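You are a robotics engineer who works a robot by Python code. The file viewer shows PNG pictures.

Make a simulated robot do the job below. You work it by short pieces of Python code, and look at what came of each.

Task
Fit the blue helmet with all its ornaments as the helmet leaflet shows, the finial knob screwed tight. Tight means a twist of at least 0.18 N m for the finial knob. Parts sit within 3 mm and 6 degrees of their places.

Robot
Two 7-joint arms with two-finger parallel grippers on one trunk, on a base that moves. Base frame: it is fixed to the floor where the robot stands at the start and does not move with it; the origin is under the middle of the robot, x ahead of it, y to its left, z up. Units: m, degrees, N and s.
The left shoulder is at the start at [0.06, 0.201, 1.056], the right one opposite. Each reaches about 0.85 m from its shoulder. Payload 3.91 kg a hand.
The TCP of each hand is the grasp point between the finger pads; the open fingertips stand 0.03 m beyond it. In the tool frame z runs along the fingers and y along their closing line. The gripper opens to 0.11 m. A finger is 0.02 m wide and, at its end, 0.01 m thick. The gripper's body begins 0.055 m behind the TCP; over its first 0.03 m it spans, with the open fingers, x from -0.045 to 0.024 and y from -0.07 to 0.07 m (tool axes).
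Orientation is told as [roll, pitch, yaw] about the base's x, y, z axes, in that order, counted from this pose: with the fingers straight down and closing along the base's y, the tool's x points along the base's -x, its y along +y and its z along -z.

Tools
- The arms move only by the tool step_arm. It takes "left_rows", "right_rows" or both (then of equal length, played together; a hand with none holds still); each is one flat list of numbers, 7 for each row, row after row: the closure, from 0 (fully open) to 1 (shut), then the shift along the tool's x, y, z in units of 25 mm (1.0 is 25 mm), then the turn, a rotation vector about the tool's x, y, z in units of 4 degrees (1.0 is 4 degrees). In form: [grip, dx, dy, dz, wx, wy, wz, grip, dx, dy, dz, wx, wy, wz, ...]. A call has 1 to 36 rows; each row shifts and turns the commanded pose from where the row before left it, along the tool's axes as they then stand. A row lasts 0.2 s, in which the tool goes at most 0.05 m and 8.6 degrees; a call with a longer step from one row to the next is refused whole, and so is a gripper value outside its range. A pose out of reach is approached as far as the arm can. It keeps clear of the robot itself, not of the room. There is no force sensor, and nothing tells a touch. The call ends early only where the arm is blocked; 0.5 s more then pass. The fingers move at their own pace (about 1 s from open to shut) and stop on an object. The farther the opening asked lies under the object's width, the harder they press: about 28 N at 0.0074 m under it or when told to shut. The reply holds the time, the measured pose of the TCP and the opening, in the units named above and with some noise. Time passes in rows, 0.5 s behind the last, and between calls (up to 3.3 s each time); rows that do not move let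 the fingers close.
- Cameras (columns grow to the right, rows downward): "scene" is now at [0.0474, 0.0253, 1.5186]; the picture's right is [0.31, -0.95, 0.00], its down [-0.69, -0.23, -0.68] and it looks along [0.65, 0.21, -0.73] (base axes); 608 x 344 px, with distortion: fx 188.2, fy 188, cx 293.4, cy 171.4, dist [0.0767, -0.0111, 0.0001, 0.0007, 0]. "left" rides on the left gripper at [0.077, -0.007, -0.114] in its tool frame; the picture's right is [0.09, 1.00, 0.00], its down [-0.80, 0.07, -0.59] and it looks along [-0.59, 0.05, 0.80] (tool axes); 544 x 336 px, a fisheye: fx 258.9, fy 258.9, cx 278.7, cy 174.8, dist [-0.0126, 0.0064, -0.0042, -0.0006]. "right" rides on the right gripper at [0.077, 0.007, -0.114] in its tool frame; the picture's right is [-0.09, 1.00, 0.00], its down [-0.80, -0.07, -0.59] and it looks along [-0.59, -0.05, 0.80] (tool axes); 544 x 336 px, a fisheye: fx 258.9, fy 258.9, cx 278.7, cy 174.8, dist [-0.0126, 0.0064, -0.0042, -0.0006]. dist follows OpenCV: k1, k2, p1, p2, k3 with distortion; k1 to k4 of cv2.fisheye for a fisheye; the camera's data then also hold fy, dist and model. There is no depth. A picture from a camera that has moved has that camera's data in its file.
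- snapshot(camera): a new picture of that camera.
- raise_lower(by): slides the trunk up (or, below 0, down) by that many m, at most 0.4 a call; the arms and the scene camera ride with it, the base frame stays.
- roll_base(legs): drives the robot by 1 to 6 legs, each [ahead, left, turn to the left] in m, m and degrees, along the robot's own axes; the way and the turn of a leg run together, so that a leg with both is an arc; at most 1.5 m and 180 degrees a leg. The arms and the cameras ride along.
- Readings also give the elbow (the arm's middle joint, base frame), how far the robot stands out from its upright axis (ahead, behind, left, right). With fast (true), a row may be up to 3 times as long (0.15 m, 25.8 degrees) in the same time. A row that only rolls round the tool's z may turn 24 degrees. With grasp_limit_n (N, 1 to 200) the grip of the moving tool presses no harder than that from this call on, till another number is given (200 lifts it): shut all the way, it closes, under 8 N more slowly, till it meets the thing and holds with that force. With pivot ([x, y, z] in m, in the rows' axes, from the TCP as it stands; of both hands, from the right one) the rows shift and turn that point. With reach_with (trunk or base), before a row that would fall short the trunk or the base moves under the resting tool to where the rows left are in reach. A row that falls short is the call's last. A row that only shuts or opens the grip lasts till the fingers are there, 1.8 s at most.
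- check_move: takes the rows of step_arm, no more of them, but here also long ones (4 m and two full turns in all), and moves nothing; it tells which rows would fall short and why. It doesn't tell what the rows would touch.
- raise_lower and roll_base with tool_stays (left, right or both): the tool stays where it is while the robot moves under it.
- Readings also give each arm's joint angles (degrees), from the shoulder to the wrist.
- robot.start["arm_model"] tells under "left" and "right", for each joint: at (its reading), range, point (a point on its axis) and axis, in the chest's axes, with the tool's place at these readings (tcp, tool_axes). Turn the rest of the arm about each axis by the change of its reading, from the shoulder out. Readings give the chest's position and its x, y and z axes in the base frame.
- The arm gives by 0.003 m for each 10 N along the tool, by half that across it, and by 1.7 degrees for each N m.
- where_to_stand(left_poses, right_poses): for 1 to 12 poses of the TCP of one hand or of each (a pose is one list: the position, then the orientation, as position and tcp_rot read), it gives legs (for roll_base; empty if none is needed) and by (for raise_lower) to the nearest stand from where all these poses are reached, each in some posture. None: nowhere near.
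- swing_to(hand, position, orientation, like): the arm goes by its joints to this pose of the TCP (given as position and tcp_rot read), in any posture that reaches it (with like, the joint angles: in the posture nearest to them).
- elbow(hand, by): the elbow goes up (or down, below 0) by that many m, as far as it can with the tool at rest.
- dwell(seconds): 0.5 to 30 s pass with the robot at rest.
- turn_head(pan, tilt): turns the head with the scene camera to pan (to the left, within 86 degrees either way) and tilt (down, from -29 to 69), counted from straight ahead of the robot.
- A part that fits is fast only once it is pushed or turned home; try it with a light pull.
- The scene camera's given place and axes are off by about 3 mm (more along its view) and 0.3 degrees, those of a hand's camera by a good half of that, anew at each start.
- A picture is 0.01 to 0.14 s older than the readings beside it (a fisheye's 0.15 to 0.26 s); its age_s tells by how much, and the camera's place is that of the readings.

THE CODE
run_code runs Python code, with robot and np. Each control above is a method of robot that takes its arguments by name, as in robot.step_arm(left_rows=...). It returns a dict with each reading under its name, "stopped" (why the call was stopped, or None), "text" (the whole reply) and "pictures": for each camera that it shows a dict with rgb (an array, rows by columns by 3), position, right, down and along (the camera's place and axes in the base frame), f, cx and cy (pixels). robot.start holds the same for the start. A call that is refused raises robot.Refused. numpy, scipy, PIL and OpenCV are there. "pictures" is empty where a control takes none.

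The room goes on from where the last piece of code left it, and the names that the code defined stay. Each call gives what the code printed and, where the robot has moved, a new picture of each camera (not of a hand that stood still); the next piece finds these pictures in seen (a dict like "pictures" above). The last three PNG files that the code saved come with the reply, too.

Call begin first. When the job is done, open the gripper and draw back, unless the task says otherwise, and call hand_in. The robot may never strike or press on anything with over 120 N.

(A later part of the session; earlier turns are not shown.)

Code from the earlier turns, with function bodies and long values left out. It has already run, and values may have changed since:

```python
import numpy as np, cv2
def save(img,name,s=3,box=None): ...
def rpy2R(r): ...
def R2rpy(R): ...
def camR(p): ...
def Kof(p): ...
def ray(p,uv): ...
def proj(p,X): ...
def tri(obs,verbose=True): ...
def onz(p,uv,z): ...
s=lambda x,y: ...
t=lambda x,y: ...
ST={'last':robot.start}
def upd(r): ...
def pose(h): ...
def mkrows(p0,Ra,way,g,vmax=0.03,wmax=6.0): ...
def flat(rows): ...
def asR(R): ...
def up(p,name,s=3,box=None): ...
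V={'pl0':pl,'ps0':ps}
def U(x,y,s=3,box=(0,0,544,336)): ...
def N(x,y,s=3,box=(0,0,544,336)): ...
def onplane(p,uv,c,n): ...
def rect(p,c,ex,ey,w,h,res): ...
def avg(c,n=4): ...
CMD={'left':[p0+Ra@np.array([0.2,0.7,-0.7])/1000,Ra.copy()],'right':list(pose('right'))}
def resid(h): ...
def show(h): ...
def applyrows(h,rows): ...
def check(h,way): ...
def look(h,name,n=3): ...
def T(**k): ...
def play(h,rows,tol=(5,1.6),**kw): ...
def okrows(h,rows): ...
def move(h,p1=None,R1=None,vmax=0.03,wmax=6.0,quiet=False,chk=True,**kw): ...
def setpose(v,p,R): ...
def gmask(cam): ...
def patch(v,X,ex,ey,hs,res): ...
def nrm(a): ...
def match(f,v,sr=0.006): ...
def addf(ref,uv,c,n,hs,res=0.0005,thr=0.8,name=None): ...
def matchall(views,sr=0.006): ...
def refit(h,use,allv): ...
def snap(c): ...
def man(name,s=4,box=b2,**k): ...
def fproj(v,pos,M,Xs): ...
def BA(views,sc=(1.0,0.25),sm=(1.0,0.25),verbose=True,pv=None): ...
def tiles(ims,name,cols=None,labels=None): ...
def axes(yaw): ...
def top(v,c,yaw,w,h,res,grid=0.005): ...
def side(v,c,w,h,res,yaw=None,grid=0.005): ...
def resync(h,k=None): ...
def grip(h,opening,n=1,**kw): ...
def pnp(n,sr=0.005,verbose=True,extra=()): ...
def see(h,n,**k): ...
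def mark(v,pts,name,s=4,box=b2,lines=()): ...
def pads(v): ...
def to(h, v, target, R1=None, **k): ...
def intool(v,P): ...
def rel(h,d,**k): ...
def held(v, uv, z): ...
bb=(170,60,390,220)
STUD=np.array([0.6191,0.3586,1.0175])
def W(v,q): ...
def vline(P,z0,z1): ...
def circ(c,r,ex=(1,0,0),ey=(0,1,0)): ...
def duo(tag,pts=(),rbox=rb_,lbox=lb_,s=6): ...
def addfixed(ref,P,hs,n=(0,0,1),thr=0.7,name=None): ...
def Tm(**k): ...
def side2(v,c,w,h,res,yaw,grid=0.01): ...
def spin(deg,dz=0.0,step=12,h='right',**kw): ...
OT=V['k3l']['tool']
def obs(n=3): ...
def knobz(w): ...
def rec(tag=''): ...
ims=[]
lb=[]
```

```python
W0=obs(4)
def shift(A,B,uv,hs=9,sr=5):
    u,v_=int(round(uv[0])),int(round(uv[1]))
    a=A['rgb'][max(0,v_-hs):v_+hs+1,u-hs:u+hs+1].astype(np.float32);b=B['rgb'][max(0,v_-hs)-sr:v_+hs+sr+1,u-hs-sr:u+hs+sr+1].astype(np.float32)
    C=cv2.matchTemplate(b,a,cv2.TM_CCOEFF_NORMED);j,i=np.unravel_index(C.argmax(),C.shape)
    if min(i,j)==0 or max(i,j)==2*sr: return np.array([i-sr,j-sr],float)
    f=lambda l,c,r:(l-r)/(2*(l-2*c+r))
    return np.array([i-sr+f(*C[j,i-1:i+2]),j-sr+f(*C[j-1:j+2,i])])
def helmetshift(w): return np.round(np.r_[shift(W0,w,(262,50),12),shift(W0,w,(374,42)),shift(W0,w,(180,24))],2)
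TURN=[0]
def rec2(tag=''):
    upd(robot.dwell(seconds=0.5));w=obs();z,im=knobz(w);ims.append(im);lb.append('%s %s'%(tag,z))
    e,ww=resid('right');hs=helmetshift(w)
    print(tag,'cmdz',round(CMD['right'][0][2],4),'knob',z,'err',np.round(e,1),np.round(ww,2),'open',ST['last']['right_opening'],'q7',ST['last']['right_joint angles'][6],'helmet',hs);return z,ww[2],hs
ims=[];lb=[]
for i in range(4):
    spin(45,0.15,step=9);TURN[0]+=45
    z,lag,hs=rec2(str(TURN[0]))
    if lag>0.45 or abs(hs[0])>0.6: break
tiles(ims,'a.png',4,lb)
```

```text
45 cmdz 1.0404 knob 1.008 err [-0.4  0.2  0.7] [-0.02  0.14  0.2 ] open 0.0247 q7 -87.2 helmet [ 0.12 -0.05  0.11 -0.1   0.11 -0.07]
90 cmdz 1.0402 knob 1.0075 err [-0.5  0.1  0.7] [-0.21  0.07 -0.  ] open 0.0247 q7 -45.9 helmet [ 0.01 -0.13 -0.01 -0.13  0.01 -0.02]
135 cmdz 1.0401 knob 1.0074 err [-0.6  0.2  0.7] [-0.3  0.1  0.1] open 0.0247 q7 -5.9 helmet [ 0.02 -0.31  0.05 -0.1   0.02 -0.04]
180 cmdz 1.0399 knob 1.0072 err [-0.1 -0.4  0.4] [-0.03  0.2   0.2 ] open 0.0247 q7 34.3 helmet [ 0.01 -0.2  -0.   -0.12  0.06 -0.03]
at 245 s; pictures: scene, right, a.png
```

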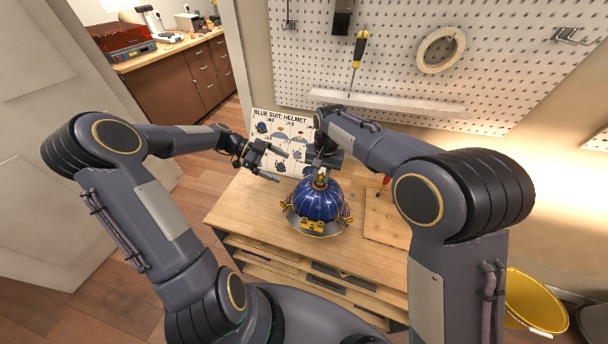

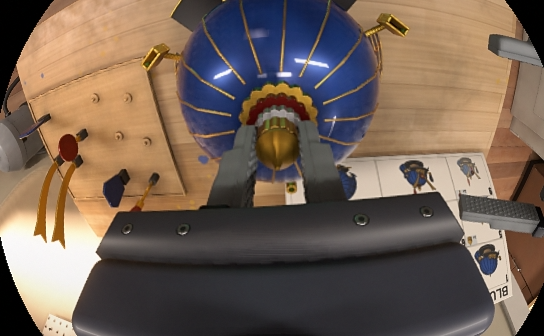

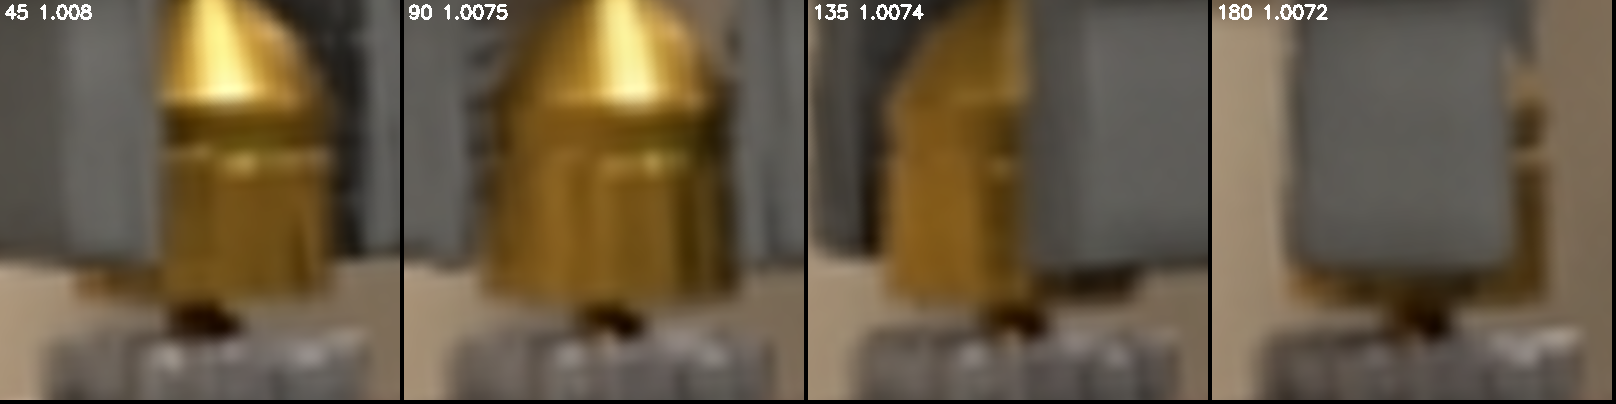

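```python
ims=[];lb=[]
for i in range(3):
    spin(45,0.2,step=9);TURN[0]+=45
    z,lag,hs=rec2(str(TURN[0]))
    if lag>0.45 or abs(hs[0])>0.6: break
tiles(ims,'a.png',4,lb)
```

```text
225 cmdz 1.0397 knob 1.023 err [-0.1 -0.3  0.4] [ 0.   0.  -0.2] open 0.0246 q7 75.0 helmet [ 0.01 -0.22 -0.03 -0.13  0.02 -0.02]
270 cmdz 1.0395 knob 1.023 err [-0.1 -0.3  0.5] [-0.21  0.07 -0.1 ] open 0.0246 q7 114.9 helmet [-0.01 -0.17 -0.06 -0.12 -0.01 -0.01]
315 cmdz 1.0393 knob 1.0071 err [ 0.1 -0.3  0.5] [-0.1  0.2 -0.2] open 0.0246 q7 155.1 helmet [ 0.06 -0.28  0.05 -0.12  0.08 -0.05]
at 251 s; pictures: scene, right, a.png
```

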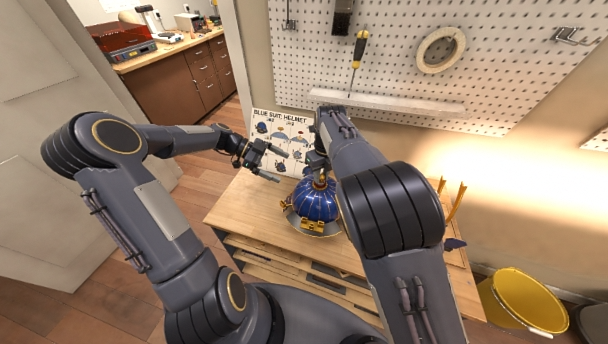

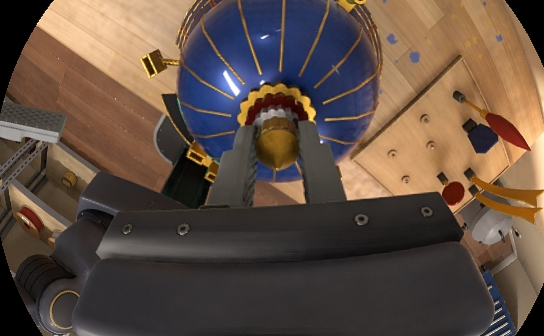

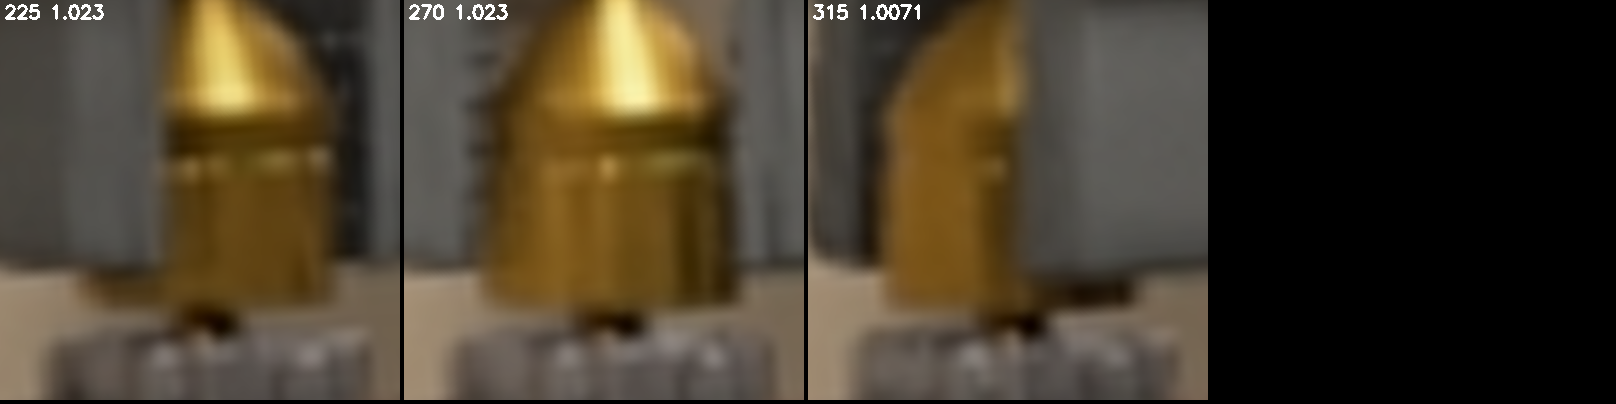

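```python
def knobz(w):
    im=side(w,[STUD[0],STUD[1],1.018],0.04,0.04,0.0001,grid=None).astype(float)
    cols=np.r_[125:160,255:290]
    b=im[:,cols,2].mean(1);zs=1.018+0.02-np.arange(len(b))*0.0001
    g=np.gradient(cv2.GaussianBlur(b[:,None],(1,0),0,sigmaY=4)[:,0]);g[(zs>1.010)|(zs<1.002)]=0
    return round(zs[g.argmax()],4),im.astype(np.uint8)
ims=[];lb=[]
rel('right',[0,0,1.3],vmax=0.001)
grip('right',0.037,4);rec2('open')
spin(-330,0,step=20);rec2('back')
v=see('right','k5');print(intool(v,STUD))
tiles(ims,'a.png',4,lb)
mark(v,[STUD],'b.png',5,bb,pads(v))
```

```text
right cmd [0.6199 0.3587 1.0406] [   0.     0.  -126.7] err [ 0.1 -0.3 -0.8] [-0.18  0.26 -0.1 ] open 0.0246 q [-61, 56, -47, 69, 20, 77, 155] t 251.1
right opening 0.0365
open cmdz 1.0406 knob 1.007 err [ 0.4 -0.5 -0.5] [-0.06 -0.08 -0.2 ] open 0.0365 q7 155.0 helmet [ 0.01 -0.3  -0.01 -0.13  0.02 -0.02]
back cmdz 1.0406 knob 1.007 err [-1.7  0.6 -0.2] [-0.39  0.16 -0.1 ] open 0.0365 q7 -142.2 helmet [-0.01 -0.24 -0.01 -0.11 -0.01 -0.03]
k5 n 0 med None tool [0.6192 0.3589 1.0407] -cmd [-0.7   0.25  0.06 -0.28  0.05 -0.07] -meas [ 0.4  -0.15 -0.04  0.07 -0.02  0.03] sd [0.65 0.56 0.55]
[-0.17  0.19 23.16]
at 258 s; pictures: scene, right, a.png, b.png
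```

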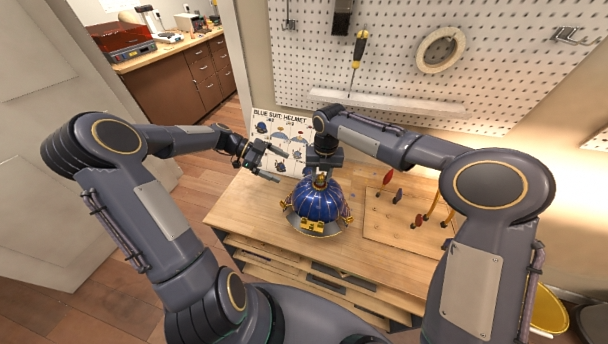

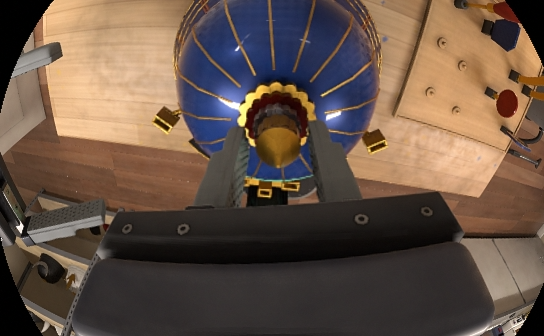

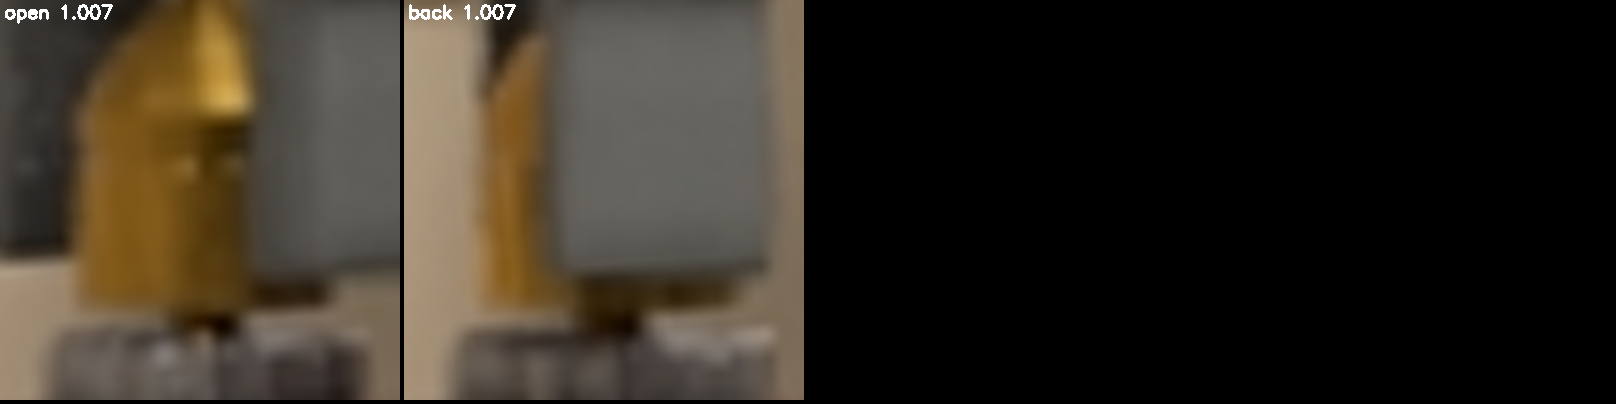

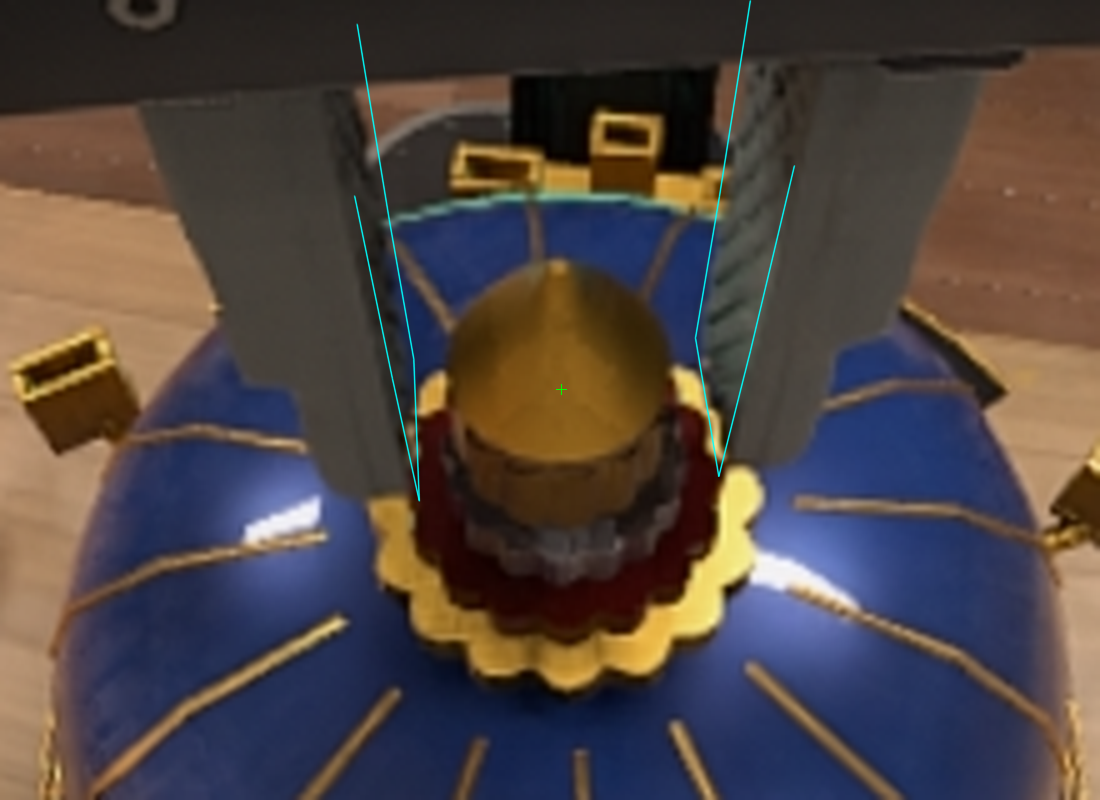

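```python
grip('right',0.0,grasp_limit_n=12)
ims=[];lb=[];rims=[]
kr=(245,105,311,175)
def rk():
    v=avg('right',3);del v['all'];setpose(v,*v['meas']);rims.append(mark(v,[],None,6,kr));return v
rec2('grip');rk()
for i in range(7):
    spin(45,0.18,step=9);TURN[0]+=45
    z,lag,hs=rec2(str(TURN[0]));rk()
    if lag>0.4 or abs(hs[0])>0.6: break
tiles(ims,'a.png',4,lb);tiles(rims,'b.png',4,lb)
```

```text
right opening 0.0253
grip cmdz 1.0406 knob 1.0071 err [-0.2 -0.2  1. ] [-0.37 -0.16 -0.2 ] open 0.0253 q7 -141.9 helmet [-0.05 -0.23 -0.01 -0.1  -0.09 -0.  ]
360 cmdz 1.0404 knob 1.0069 err [-0.  -0.1  1.1] [-0.2  0.3 -0.1] open 0.0253 q7 -100.8 helmet [ 0.06 -0.07  0.03 -0.1   0.08 -0.04]
405 cmdz 1.0402 knob 1.0067 err [ 0.1 -0.1  1.1] [ 0.18  0.08 -0.2 ] open 0.0253 q7 -59.5 helmet [ 0.03 -0.03 -0.03 -0.1   0.06 -0.02]
450 cmdz 1.0401 knob 1.0067 err [ 0.2 -0.1  1. ] [-0.04 -0.09 -0.1 ] open 0.0253 q7 -18.7 helmet [ 0.03 -0.17 -0.08 -0.14  0.03 -0.01]
495 cmdz 1.0399 knob 1.0066 err [-0.1 -0.3  1.7] [-0.05 -0.13 -0.3 ] open 0.0253 q7 22.2 helmet [-0.05 -0.26 -0.06 -0.11 -0.03  0.01]
540 cmdz 1.0397 knob 1.0058 err [-0.1 -0.4  1.7] [-0.19  0.07 -0.3 ] open 0.0253 q7 61.8 helmet [-0.01 -0.13 -0.07 -0.11 -0.04  0.02]
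585 cmdz 1.0395 knob 1.0058 err [-0.1 -0.3  1.8] [-0.39  0.16 -0.4 ] open 0.0252 q7 101.9 helmet [-0.04 -0.13 -0.06 -0.09 -0.04  0.02]
630 cmdz 1.0393 knob 1.0058 err [-0.1 -0.4  1.8] [-0.19  0.07 -0.1 ] open 0.0252 q7 141.7 helmet [ 0.08 -0.2   0.04 -0.1   0.08 -0.04]
at 272 s; pictures: scene, right, a.png, b.png
```

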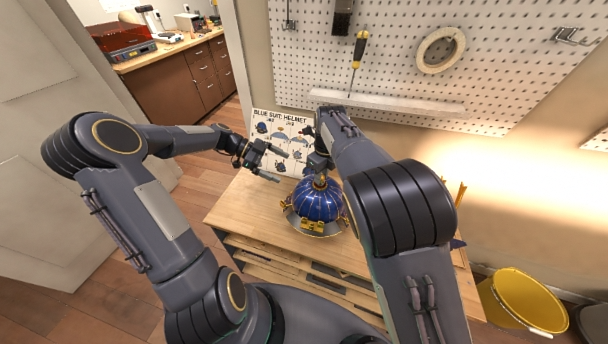

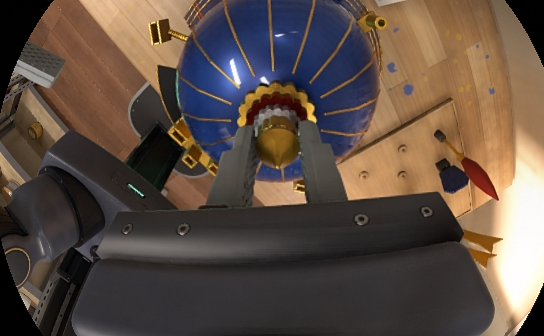

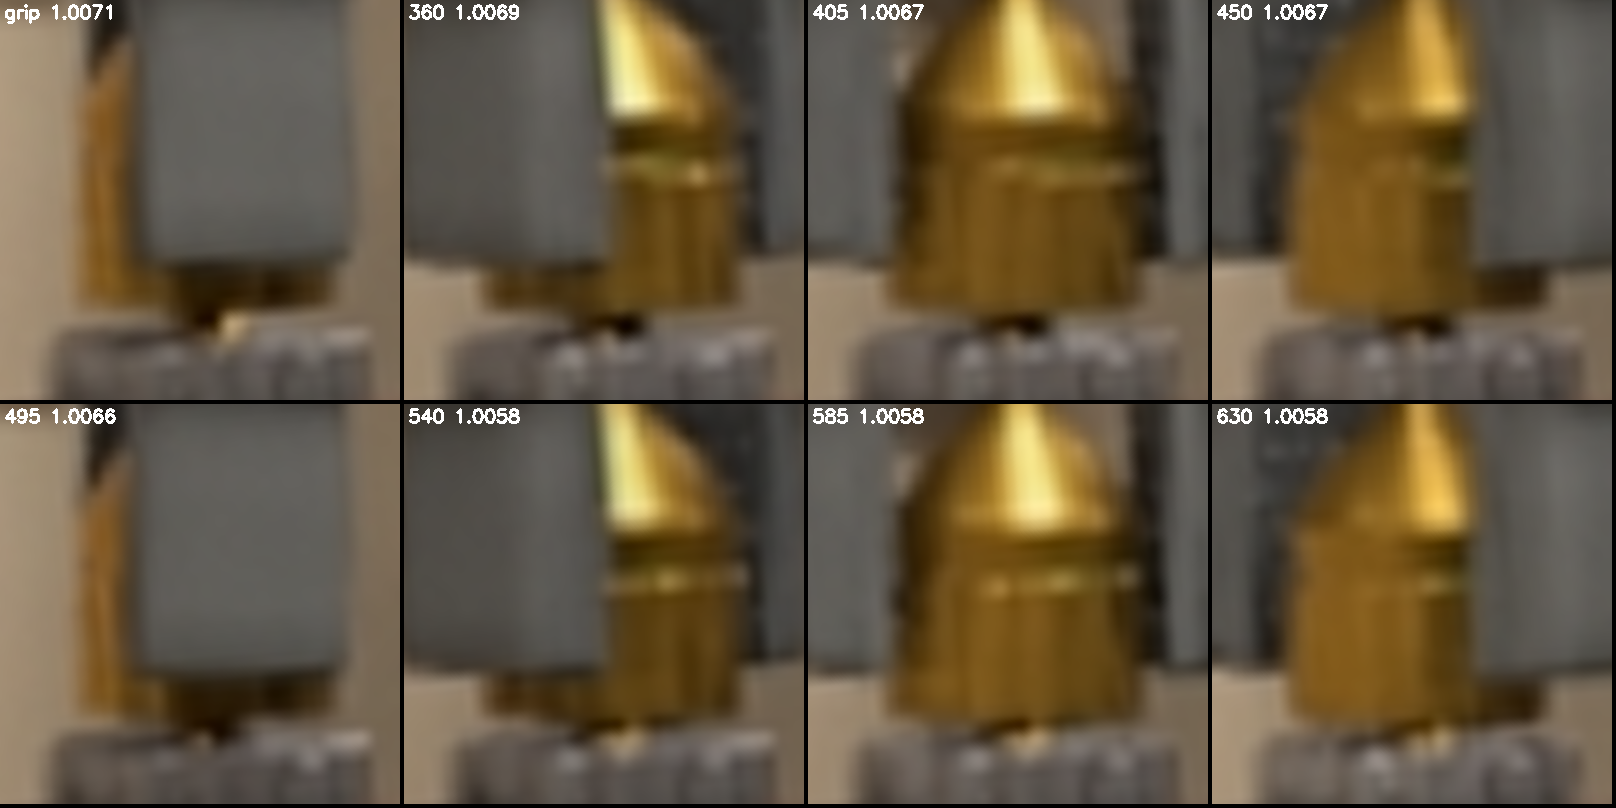

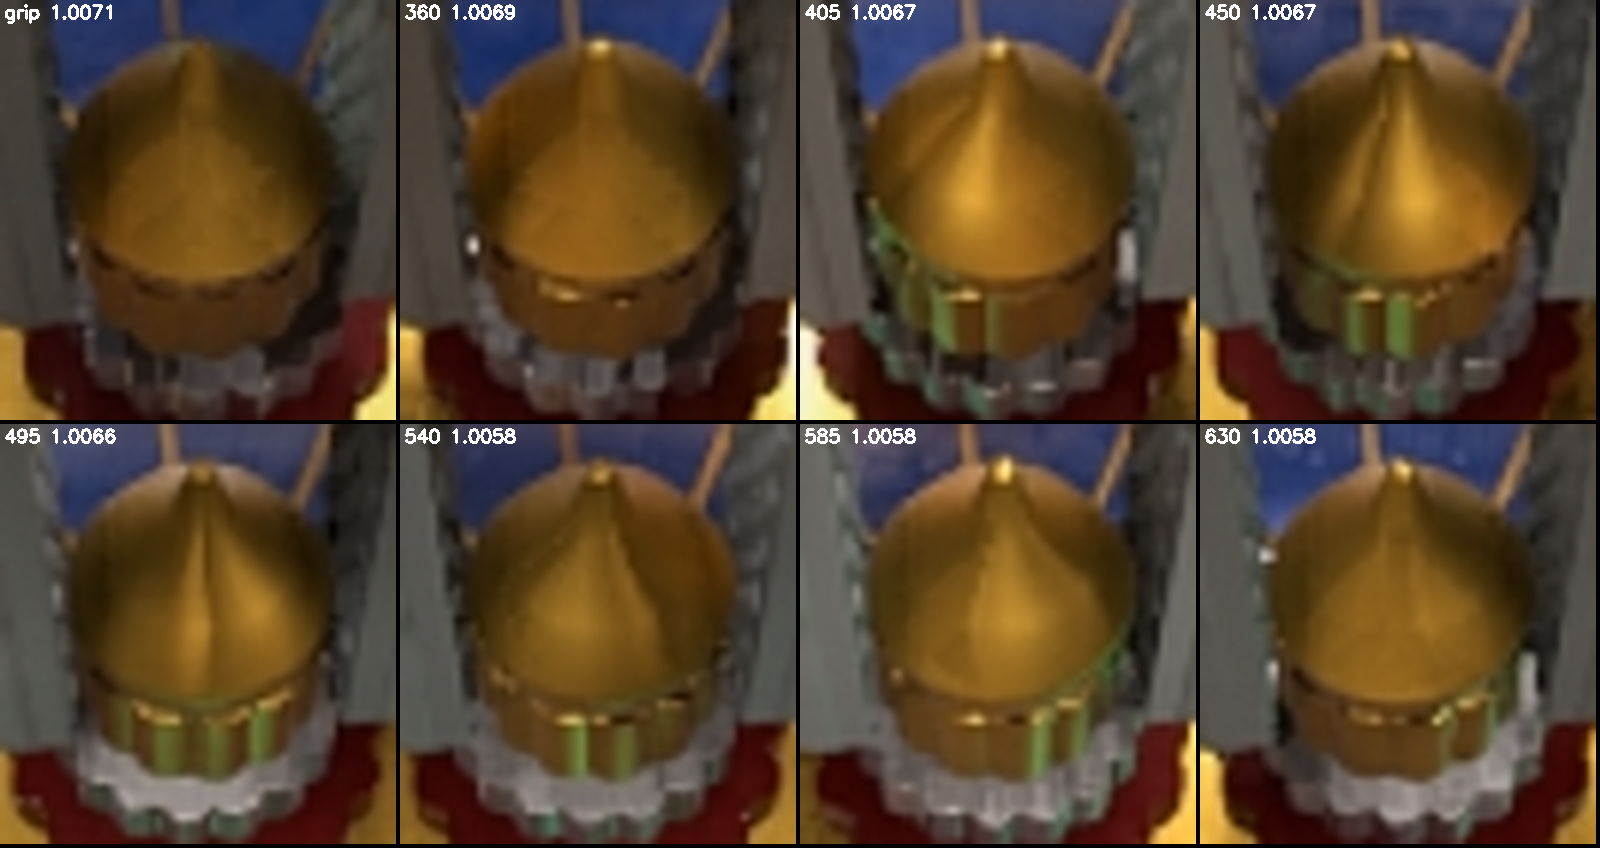

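```python
grip('right',0.037,4)
spin(-330,0,step=20)
grip('right',0.0,grasp_limit_n=12)
ims=[];lb=[];rims=[]
rec2('grip');rk()
for i in range(7):
    spin(40,0.13,step=8);TURN[0]+=40
    z,lag,hs=rec2(str(TURN[0]));rk()
    if lag>0.3 or abs(hs[0])>0.6: break
tiles(ims,'a.png',4,lb);tiles(rims,'b.png',4,lb)
```

```text
right opening 0.0374
right opening 0.0253
grip cmdz 1.0393 knob 1.0058 err [-0.7  0.1  1.5] [-0.5  -0.01 -0.1 ] open 0.0253 q7 -155.5 helmet [-0.05 -0.22 -0.07 -0.11 -0.04 -0.  ]
670 cmdz 1.0392 knob 1.0059 err [-0.9  0.2  1.5] [-0.3  -0.09 -0.  ] open 0.0253 q7 -118.5 helmet [-0.06 -0.05 -0.06 -0.12 -0.03  0.01]
710 cmdz 1.0391 knob 1.0058 err [-0.8  0.4  1.4] [-0.22  0.2  -0.2 ] open 0.0253 q7 -81.8 helmet [-0.05 -0.04 -0.08 -0.1  -0.04  0.02]
750 cmdz 1.039 knob 1.0057 err [-0.6  0.5  1.3] [-0.18 -0.13 -0.1 ] open 0.0253 q7 -46.0 helmet [-0.05 -0.06 -0.07 -0.1  -0.05  0.04]
790 cmdz 1.0388 knob 1.0057 err [-1.2 -0.6  0.8] [-0.26  0.16 -0.1 ] open 0.0253 q7 -9.9 helmet [ 0.05 -0.29  0.06 -0.11  0.08 -0.05]
830 cmdz 1.0387 knob 1.0056 err [-1.1 -0.9  0.8] [-0.19  0.25  0.  ] open 0.0253 q7 26.2 helmet [-0.12 -0.22 -0.09 -0.09 -0.12  0.04]
870 cmdz 1.0386 knob 1.0054 err [-1.2 -1.   0.8] [-0.17 -0.15 -0.1 ] open 0.0253 q7 62.2 helmet [-0.08 -0.15 -0.06 -0.12 -0.15  0.03]
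910 cmdz 1.0384 knob 1.0033 err [-1.3 -1.1  0.9] [-0.41  0.12 -0.1 ] open 0.0253 q7 97.8 helmet [ 0.06 -0.12  0.18 -0.08  0.1  -0.12]
at 292 s; pictures: scene, right, a.png, b.png
```

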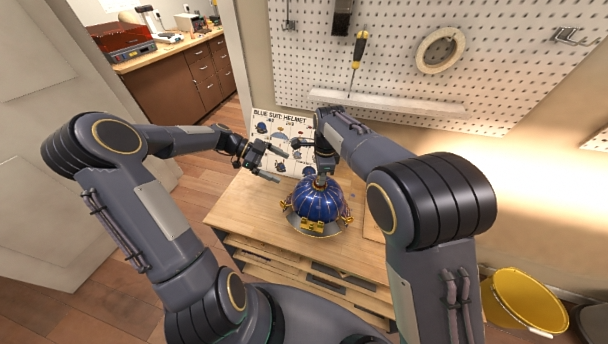

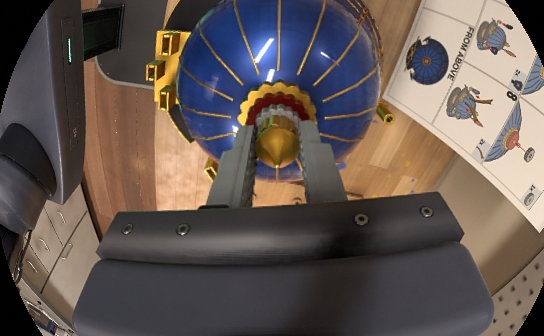

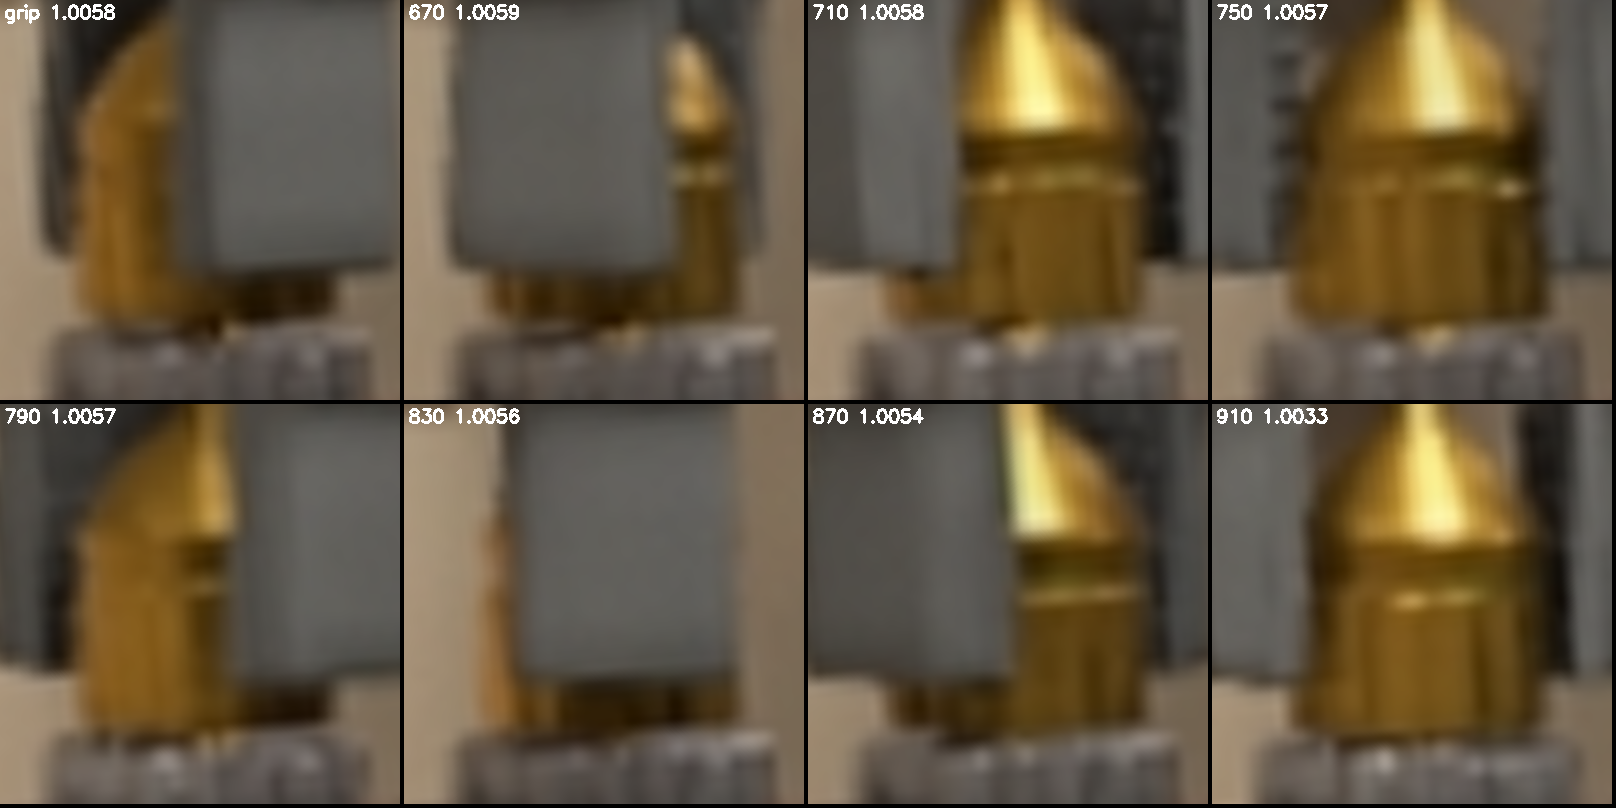

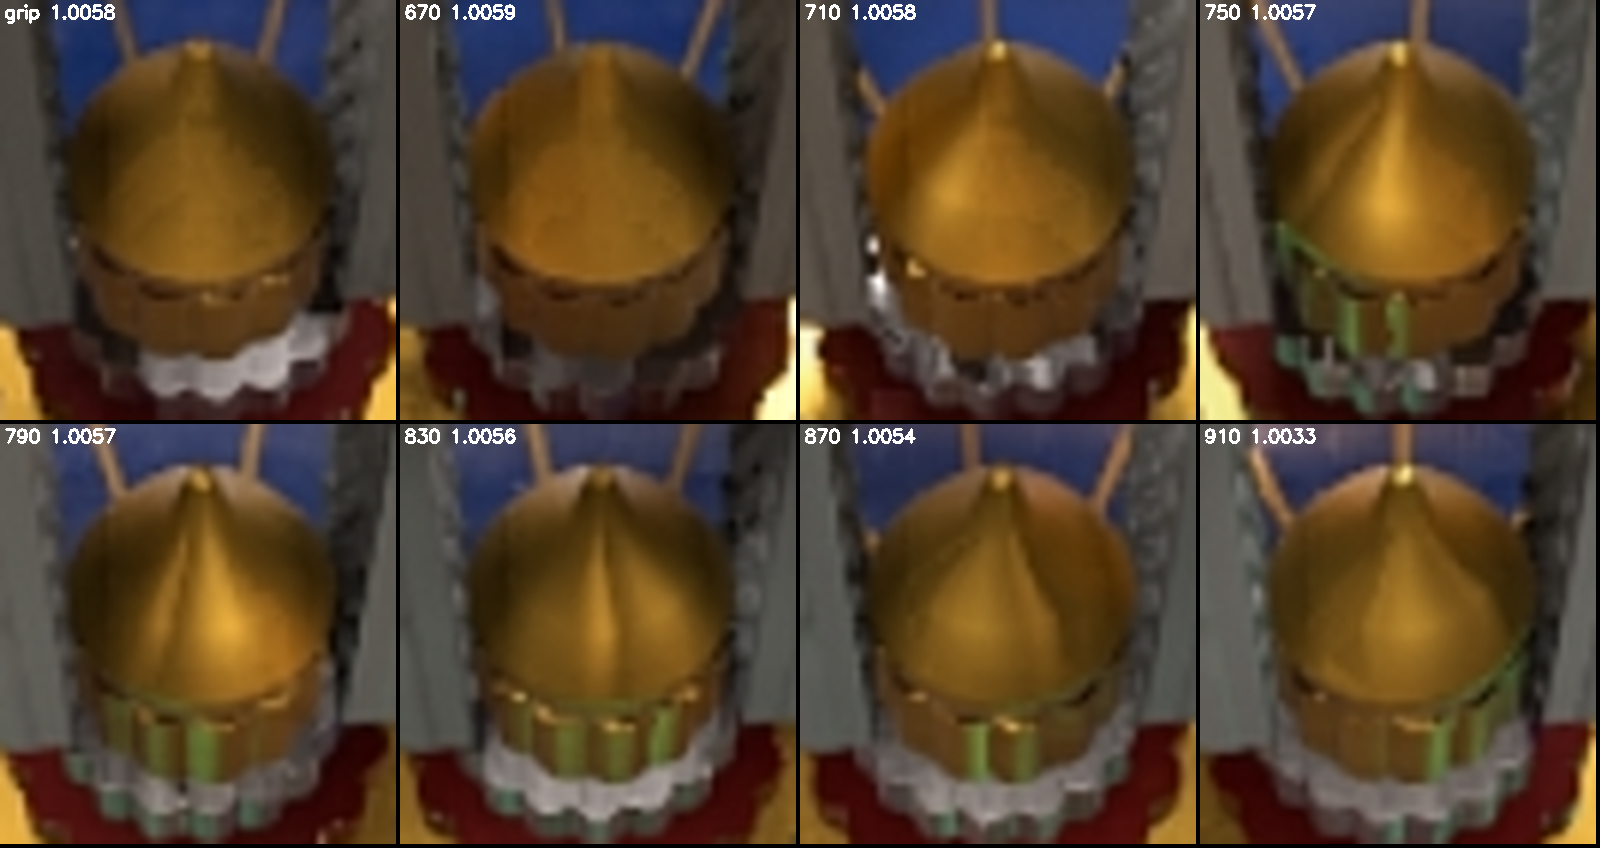

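```python
grip('right',0.037,4)
spin(-180,0,step=20)
grip('right',0.0,grasp_limit_n=12)
ims=[];lb=[];rims=[]
rec2('grip');rk()
for i in range(11):
    spin(15,0.05,step=5);TURN[0]+=15
    z,lag,hs=rec2(str(TURN[0]));rk()
    if lag>0.25 or abs(hs[0])>0.6: break
tiles(ims,'a.png',4,lb);tiles(rims,'b.png',4,lb)
```

```text
right opening 0.0372
right opening 0.0252
grip cmdz 1.0384 knob 1.004 err [-0.7 -0.7  2.4] [-0.54 -0.06 -0.  ] open 0.025 q7 -63.7 helmet [-0.06 -0.05 -0.07 -0.11 -0.04  0.02]
925 cmdz 1.0384 knob 1.004 err [-0.8 -0.8  2.3] [-0.19 -0.05  0.1 ] open 0.025 q7 -50.0 helmet [-0.05 -0.07 -0.06 -0.1  -0.05  0.02]
940 cmdz 1.0383 knob 1.0036 err [-0.7 -0.8  2.4] [-0.3   0.01  0.  ] open 0.025 q7 -36.4 helmet [ 0.06 -0.11  0.05 -0.1   0.08 -0.04]
955 cmdz 1.0383 knob 1.0039 err [-0.7 -0.8  2.3] [-0.26  0.18 -0.2 ] open 0.025 q7 -22.6 helmet [-0.02 -0.17 -0.08 -0.1  -0.04  0.02]
970 cmdz 1.0382 knob 1.0036 err [-0.7 -0.9  2.4] [-0.17  0.1   0.1 ] open 0.025 q7 -10.2 helmet [-0.03 -0.28 -0.07 -0.1  -0.04  0.02]
985 cmdz 1.0382 knob 1.0035 err [-0.7 -0.8  2.3] [-0.28  0.15 -0.1 ] open 0.025 q7 3.5 helmet [ 0.05 -0.23  0.03 -0.1   0.06 -0.03]
1000 cmdz 1.0381 knob 1.0035 err [-0.8 -0.9  2.4] [-0.04 -0.14 -0.3 ] open 0.025 q7 17.2 helmet [-0.05 -0.26 -0.07 -0.11 -0.05  0.03]
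1015 cmdz 1.0381 knob 1.0037 err [-0.8 -0.9  2.3] [-0.1  -0.02 -0.3 ] open 0.025 q7 30.8 helmet [-0.05 -0.19 -0.06 -0.09 -0.03  0.02]
1030 cmdz 1.038 knob 1.0039 err [-0.8 -0.9  2.4] [-0.1  0.  -0.2] open 0.025 q7 44.1 helmet [-0.04 -0.1  -0.08 -0.1  -0.04  0.03]
1045 cmdz 1.038 knob 1.0038 err [-0.8 -0.9  2.3] [-0.1   0.03 -0.4 ] open 0.025 q7 57.6 helmet [-0.03 -0.1  -0.07 -0.11 -0.05  0.03]
1060 cmdz 1.0379 knob 1.0038 err [-0.8 -0.8  2.4] [-0.17  0.11 -0.2 ] open 0.025 q7 70.9 helmet [-0.06 -0.21 -0.07 -0.12 -0.11  0.03]
1075 cmdz 1.0379 knob 1.0038 err [-0.2 -0.7  2.1] [-0.14  0.15 -0.2 ] open 0.025 q7 84.3 helmet [ 0.   -0.09  0.01 -0.11  0.06 -0.04]
at 313 s; pictures: scene, right, a.png, b.png
```

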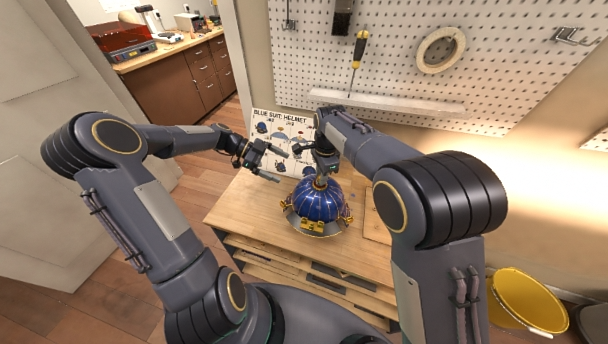

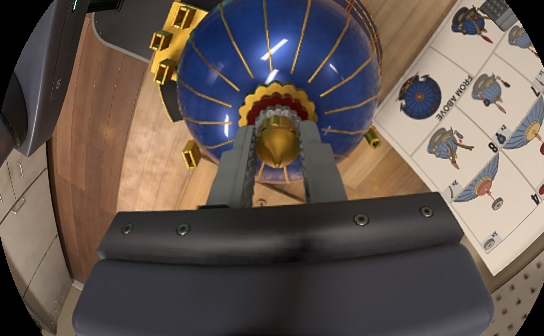

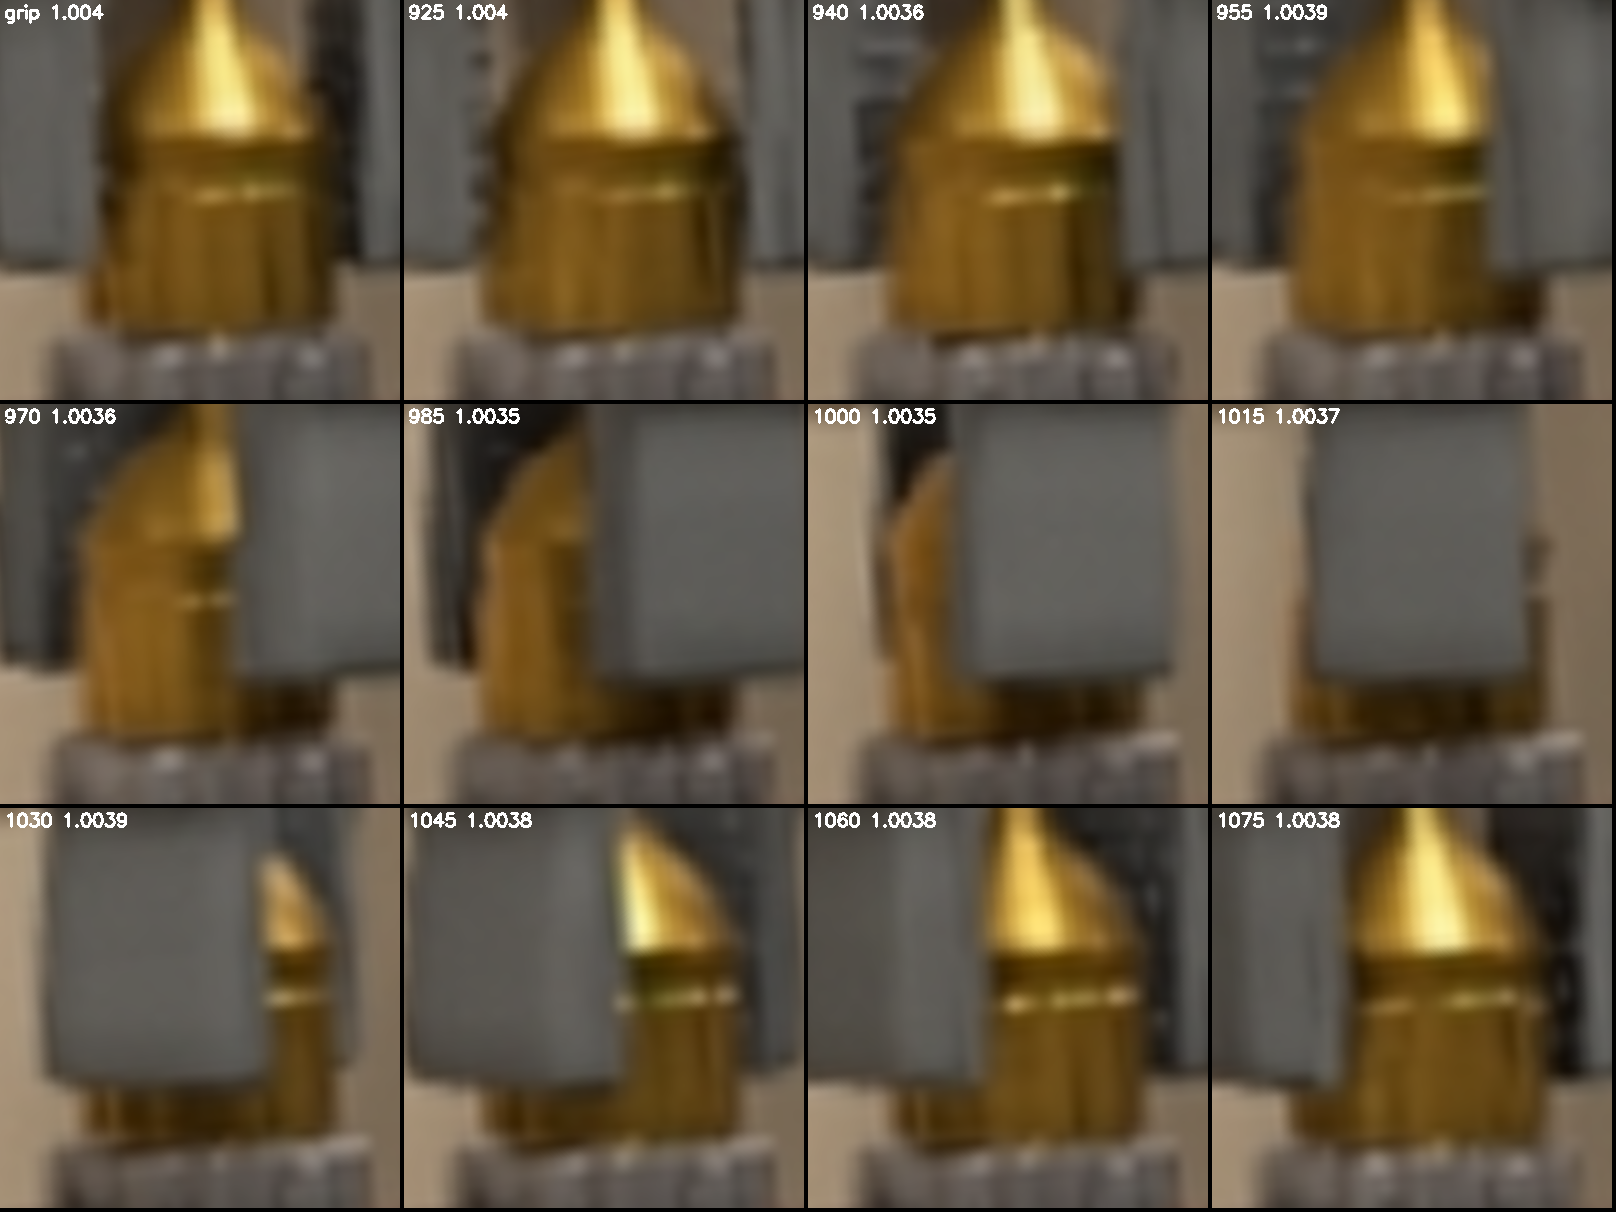

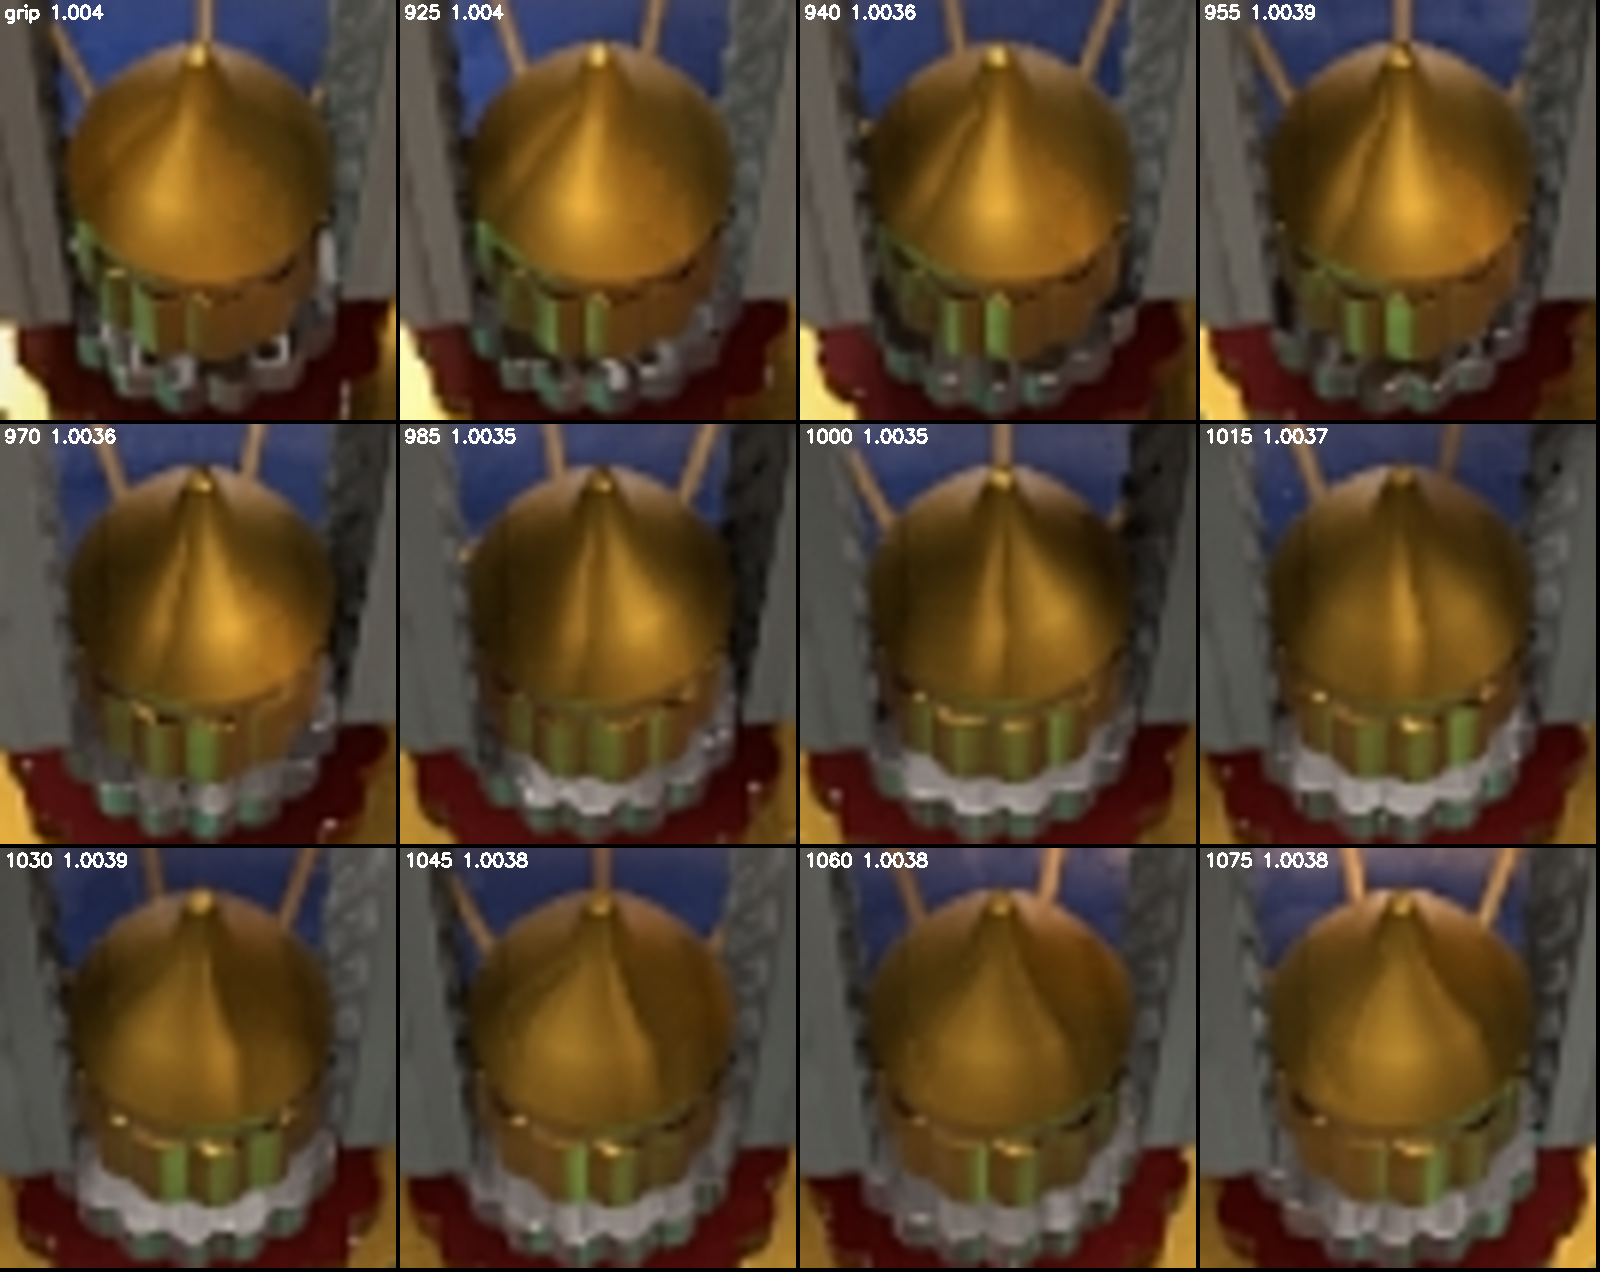

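```python
grip('right',0.037,4)
spin(-150,2.5,step=20)
grip('right',0.0,grasp_limit_n=12)
ims=[];lb=[];rims=[]
rec2('grip');rk()
for i in range(11):
    spin(12,0.04,step=4);TURN[0]+=12
    z,lag,hs=rec2(str(TURN[0]));rk()
    if lag>0.25 or abs(hs[0])>0.6: break
tiles(ims,'a.png',4,lb);tiles(rims,'b.png',4,lb)
```

```text
right opening 0.0374
right opening 0.0247
grip cmdz 1.0354 knob 1.0034 err [-0.8  0.5  4.2] [-0.29 -0.07  0.  ] open 0.0247 q7 -50.6 helmet [ 0.02 -0.18  0.04 -0.12  0.01 -0.06]
1087 cmdz 1.0353 knob 1.0036 err [-0.9  0.5  4.3] [-0.5  -0.11  0.  ] open 0.0247 q7 -39.6 helmet [-0.06 -0.15 -0.09 -0.15 -0.1  -0.  ]
1099 cmdz 1.0353 knob 1.0035 err [-0.6 -0.5  3.3] [-0.31 -0.04  0.2 ] open 0.0247 q7 -29.0 helmet [ 0.09 -0.14  0.04 -0.09  0.11 -0.04]
1111 cmdz 1.0353 knob 1.0036 err [-0.6 -0.5  3.3] [-0.28  0.12 -0.2 ] open 0.0247 q7 -17.8 helmet [-0.04 -0.22 -0.06 -0.11 -0.09  0.02]
1123 cmdz 1.0352 knob 1.0036 err [-0.6 -0.6  3.4] [-0.3   0.09  0.2 ] open 0.0247 q7 -7.3 helmet [-0.03 -0.25 -0.06 -0.08 -0.04  0.02]
1135 cmdz 1.0352 knob 1.0035 err [-0.6 -0.6  3.3] [-0.07  0.07  0.  ] open 0.0247 q7 3.6 helmet [-0.05 -0.25 -0.06 -0.1  -0.09  0.02]
1147 cmdz 1.0351 knob 1.0037 err [-0.6 -0.6  3.4] [-0.1   0.17  0.  ] open 0.0247 q7 14.3 helmet [-0.04 -0.25 -0.07 -0.1  -0.06  0.03]
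1159 cmdz 1.0351 knob 1.0038 err [-0.7 -0.5  3.4] [-0.32 -0.   -0.3 ] open 0.0247 q7 25.6 helmet [-0.09 -0.27 -0.08 -0.11 -0.11  0.04]
1171 cmdz 1.0351 knob 1.0034 err [-0.6 -0.5  3.3] [-0.32  0.16  0.1 ] open 0.0247 q7 35.9 helmet [-0.04 -0.12 -0.07 -0.1  -0.03  0.02]
1183 cmdz 1.035 knob 1.0038 err [-0.8 -0.6  3.4] [-0.13 -0.29 -0.3 ] open 0.0247 q7 47.1 helmet [-0.06 -0.12 -0.07 -0.1  -0.09  0.04]
1195 cmdz 1.035 knob 1.0039 err [-0.8 -0.6  3.4] [-0.18 -0.26  0.1 ] open 0.0247 q7 57.5 helmet [-0.04 -0.12 -0.07 -0.11 -0.09  0.02]
1207 cmdz 1.0349 knob 1.0038 err [-0.7 -0.5  3.4] [-0.22  0.01 -0.2 ] open 0.0247 q7 68.5 helmet [ 0.07 -0.15  0.02 -0.11  0.06 -0.03]
at 334 s; pictures: scene, right, a.png, b.png
```

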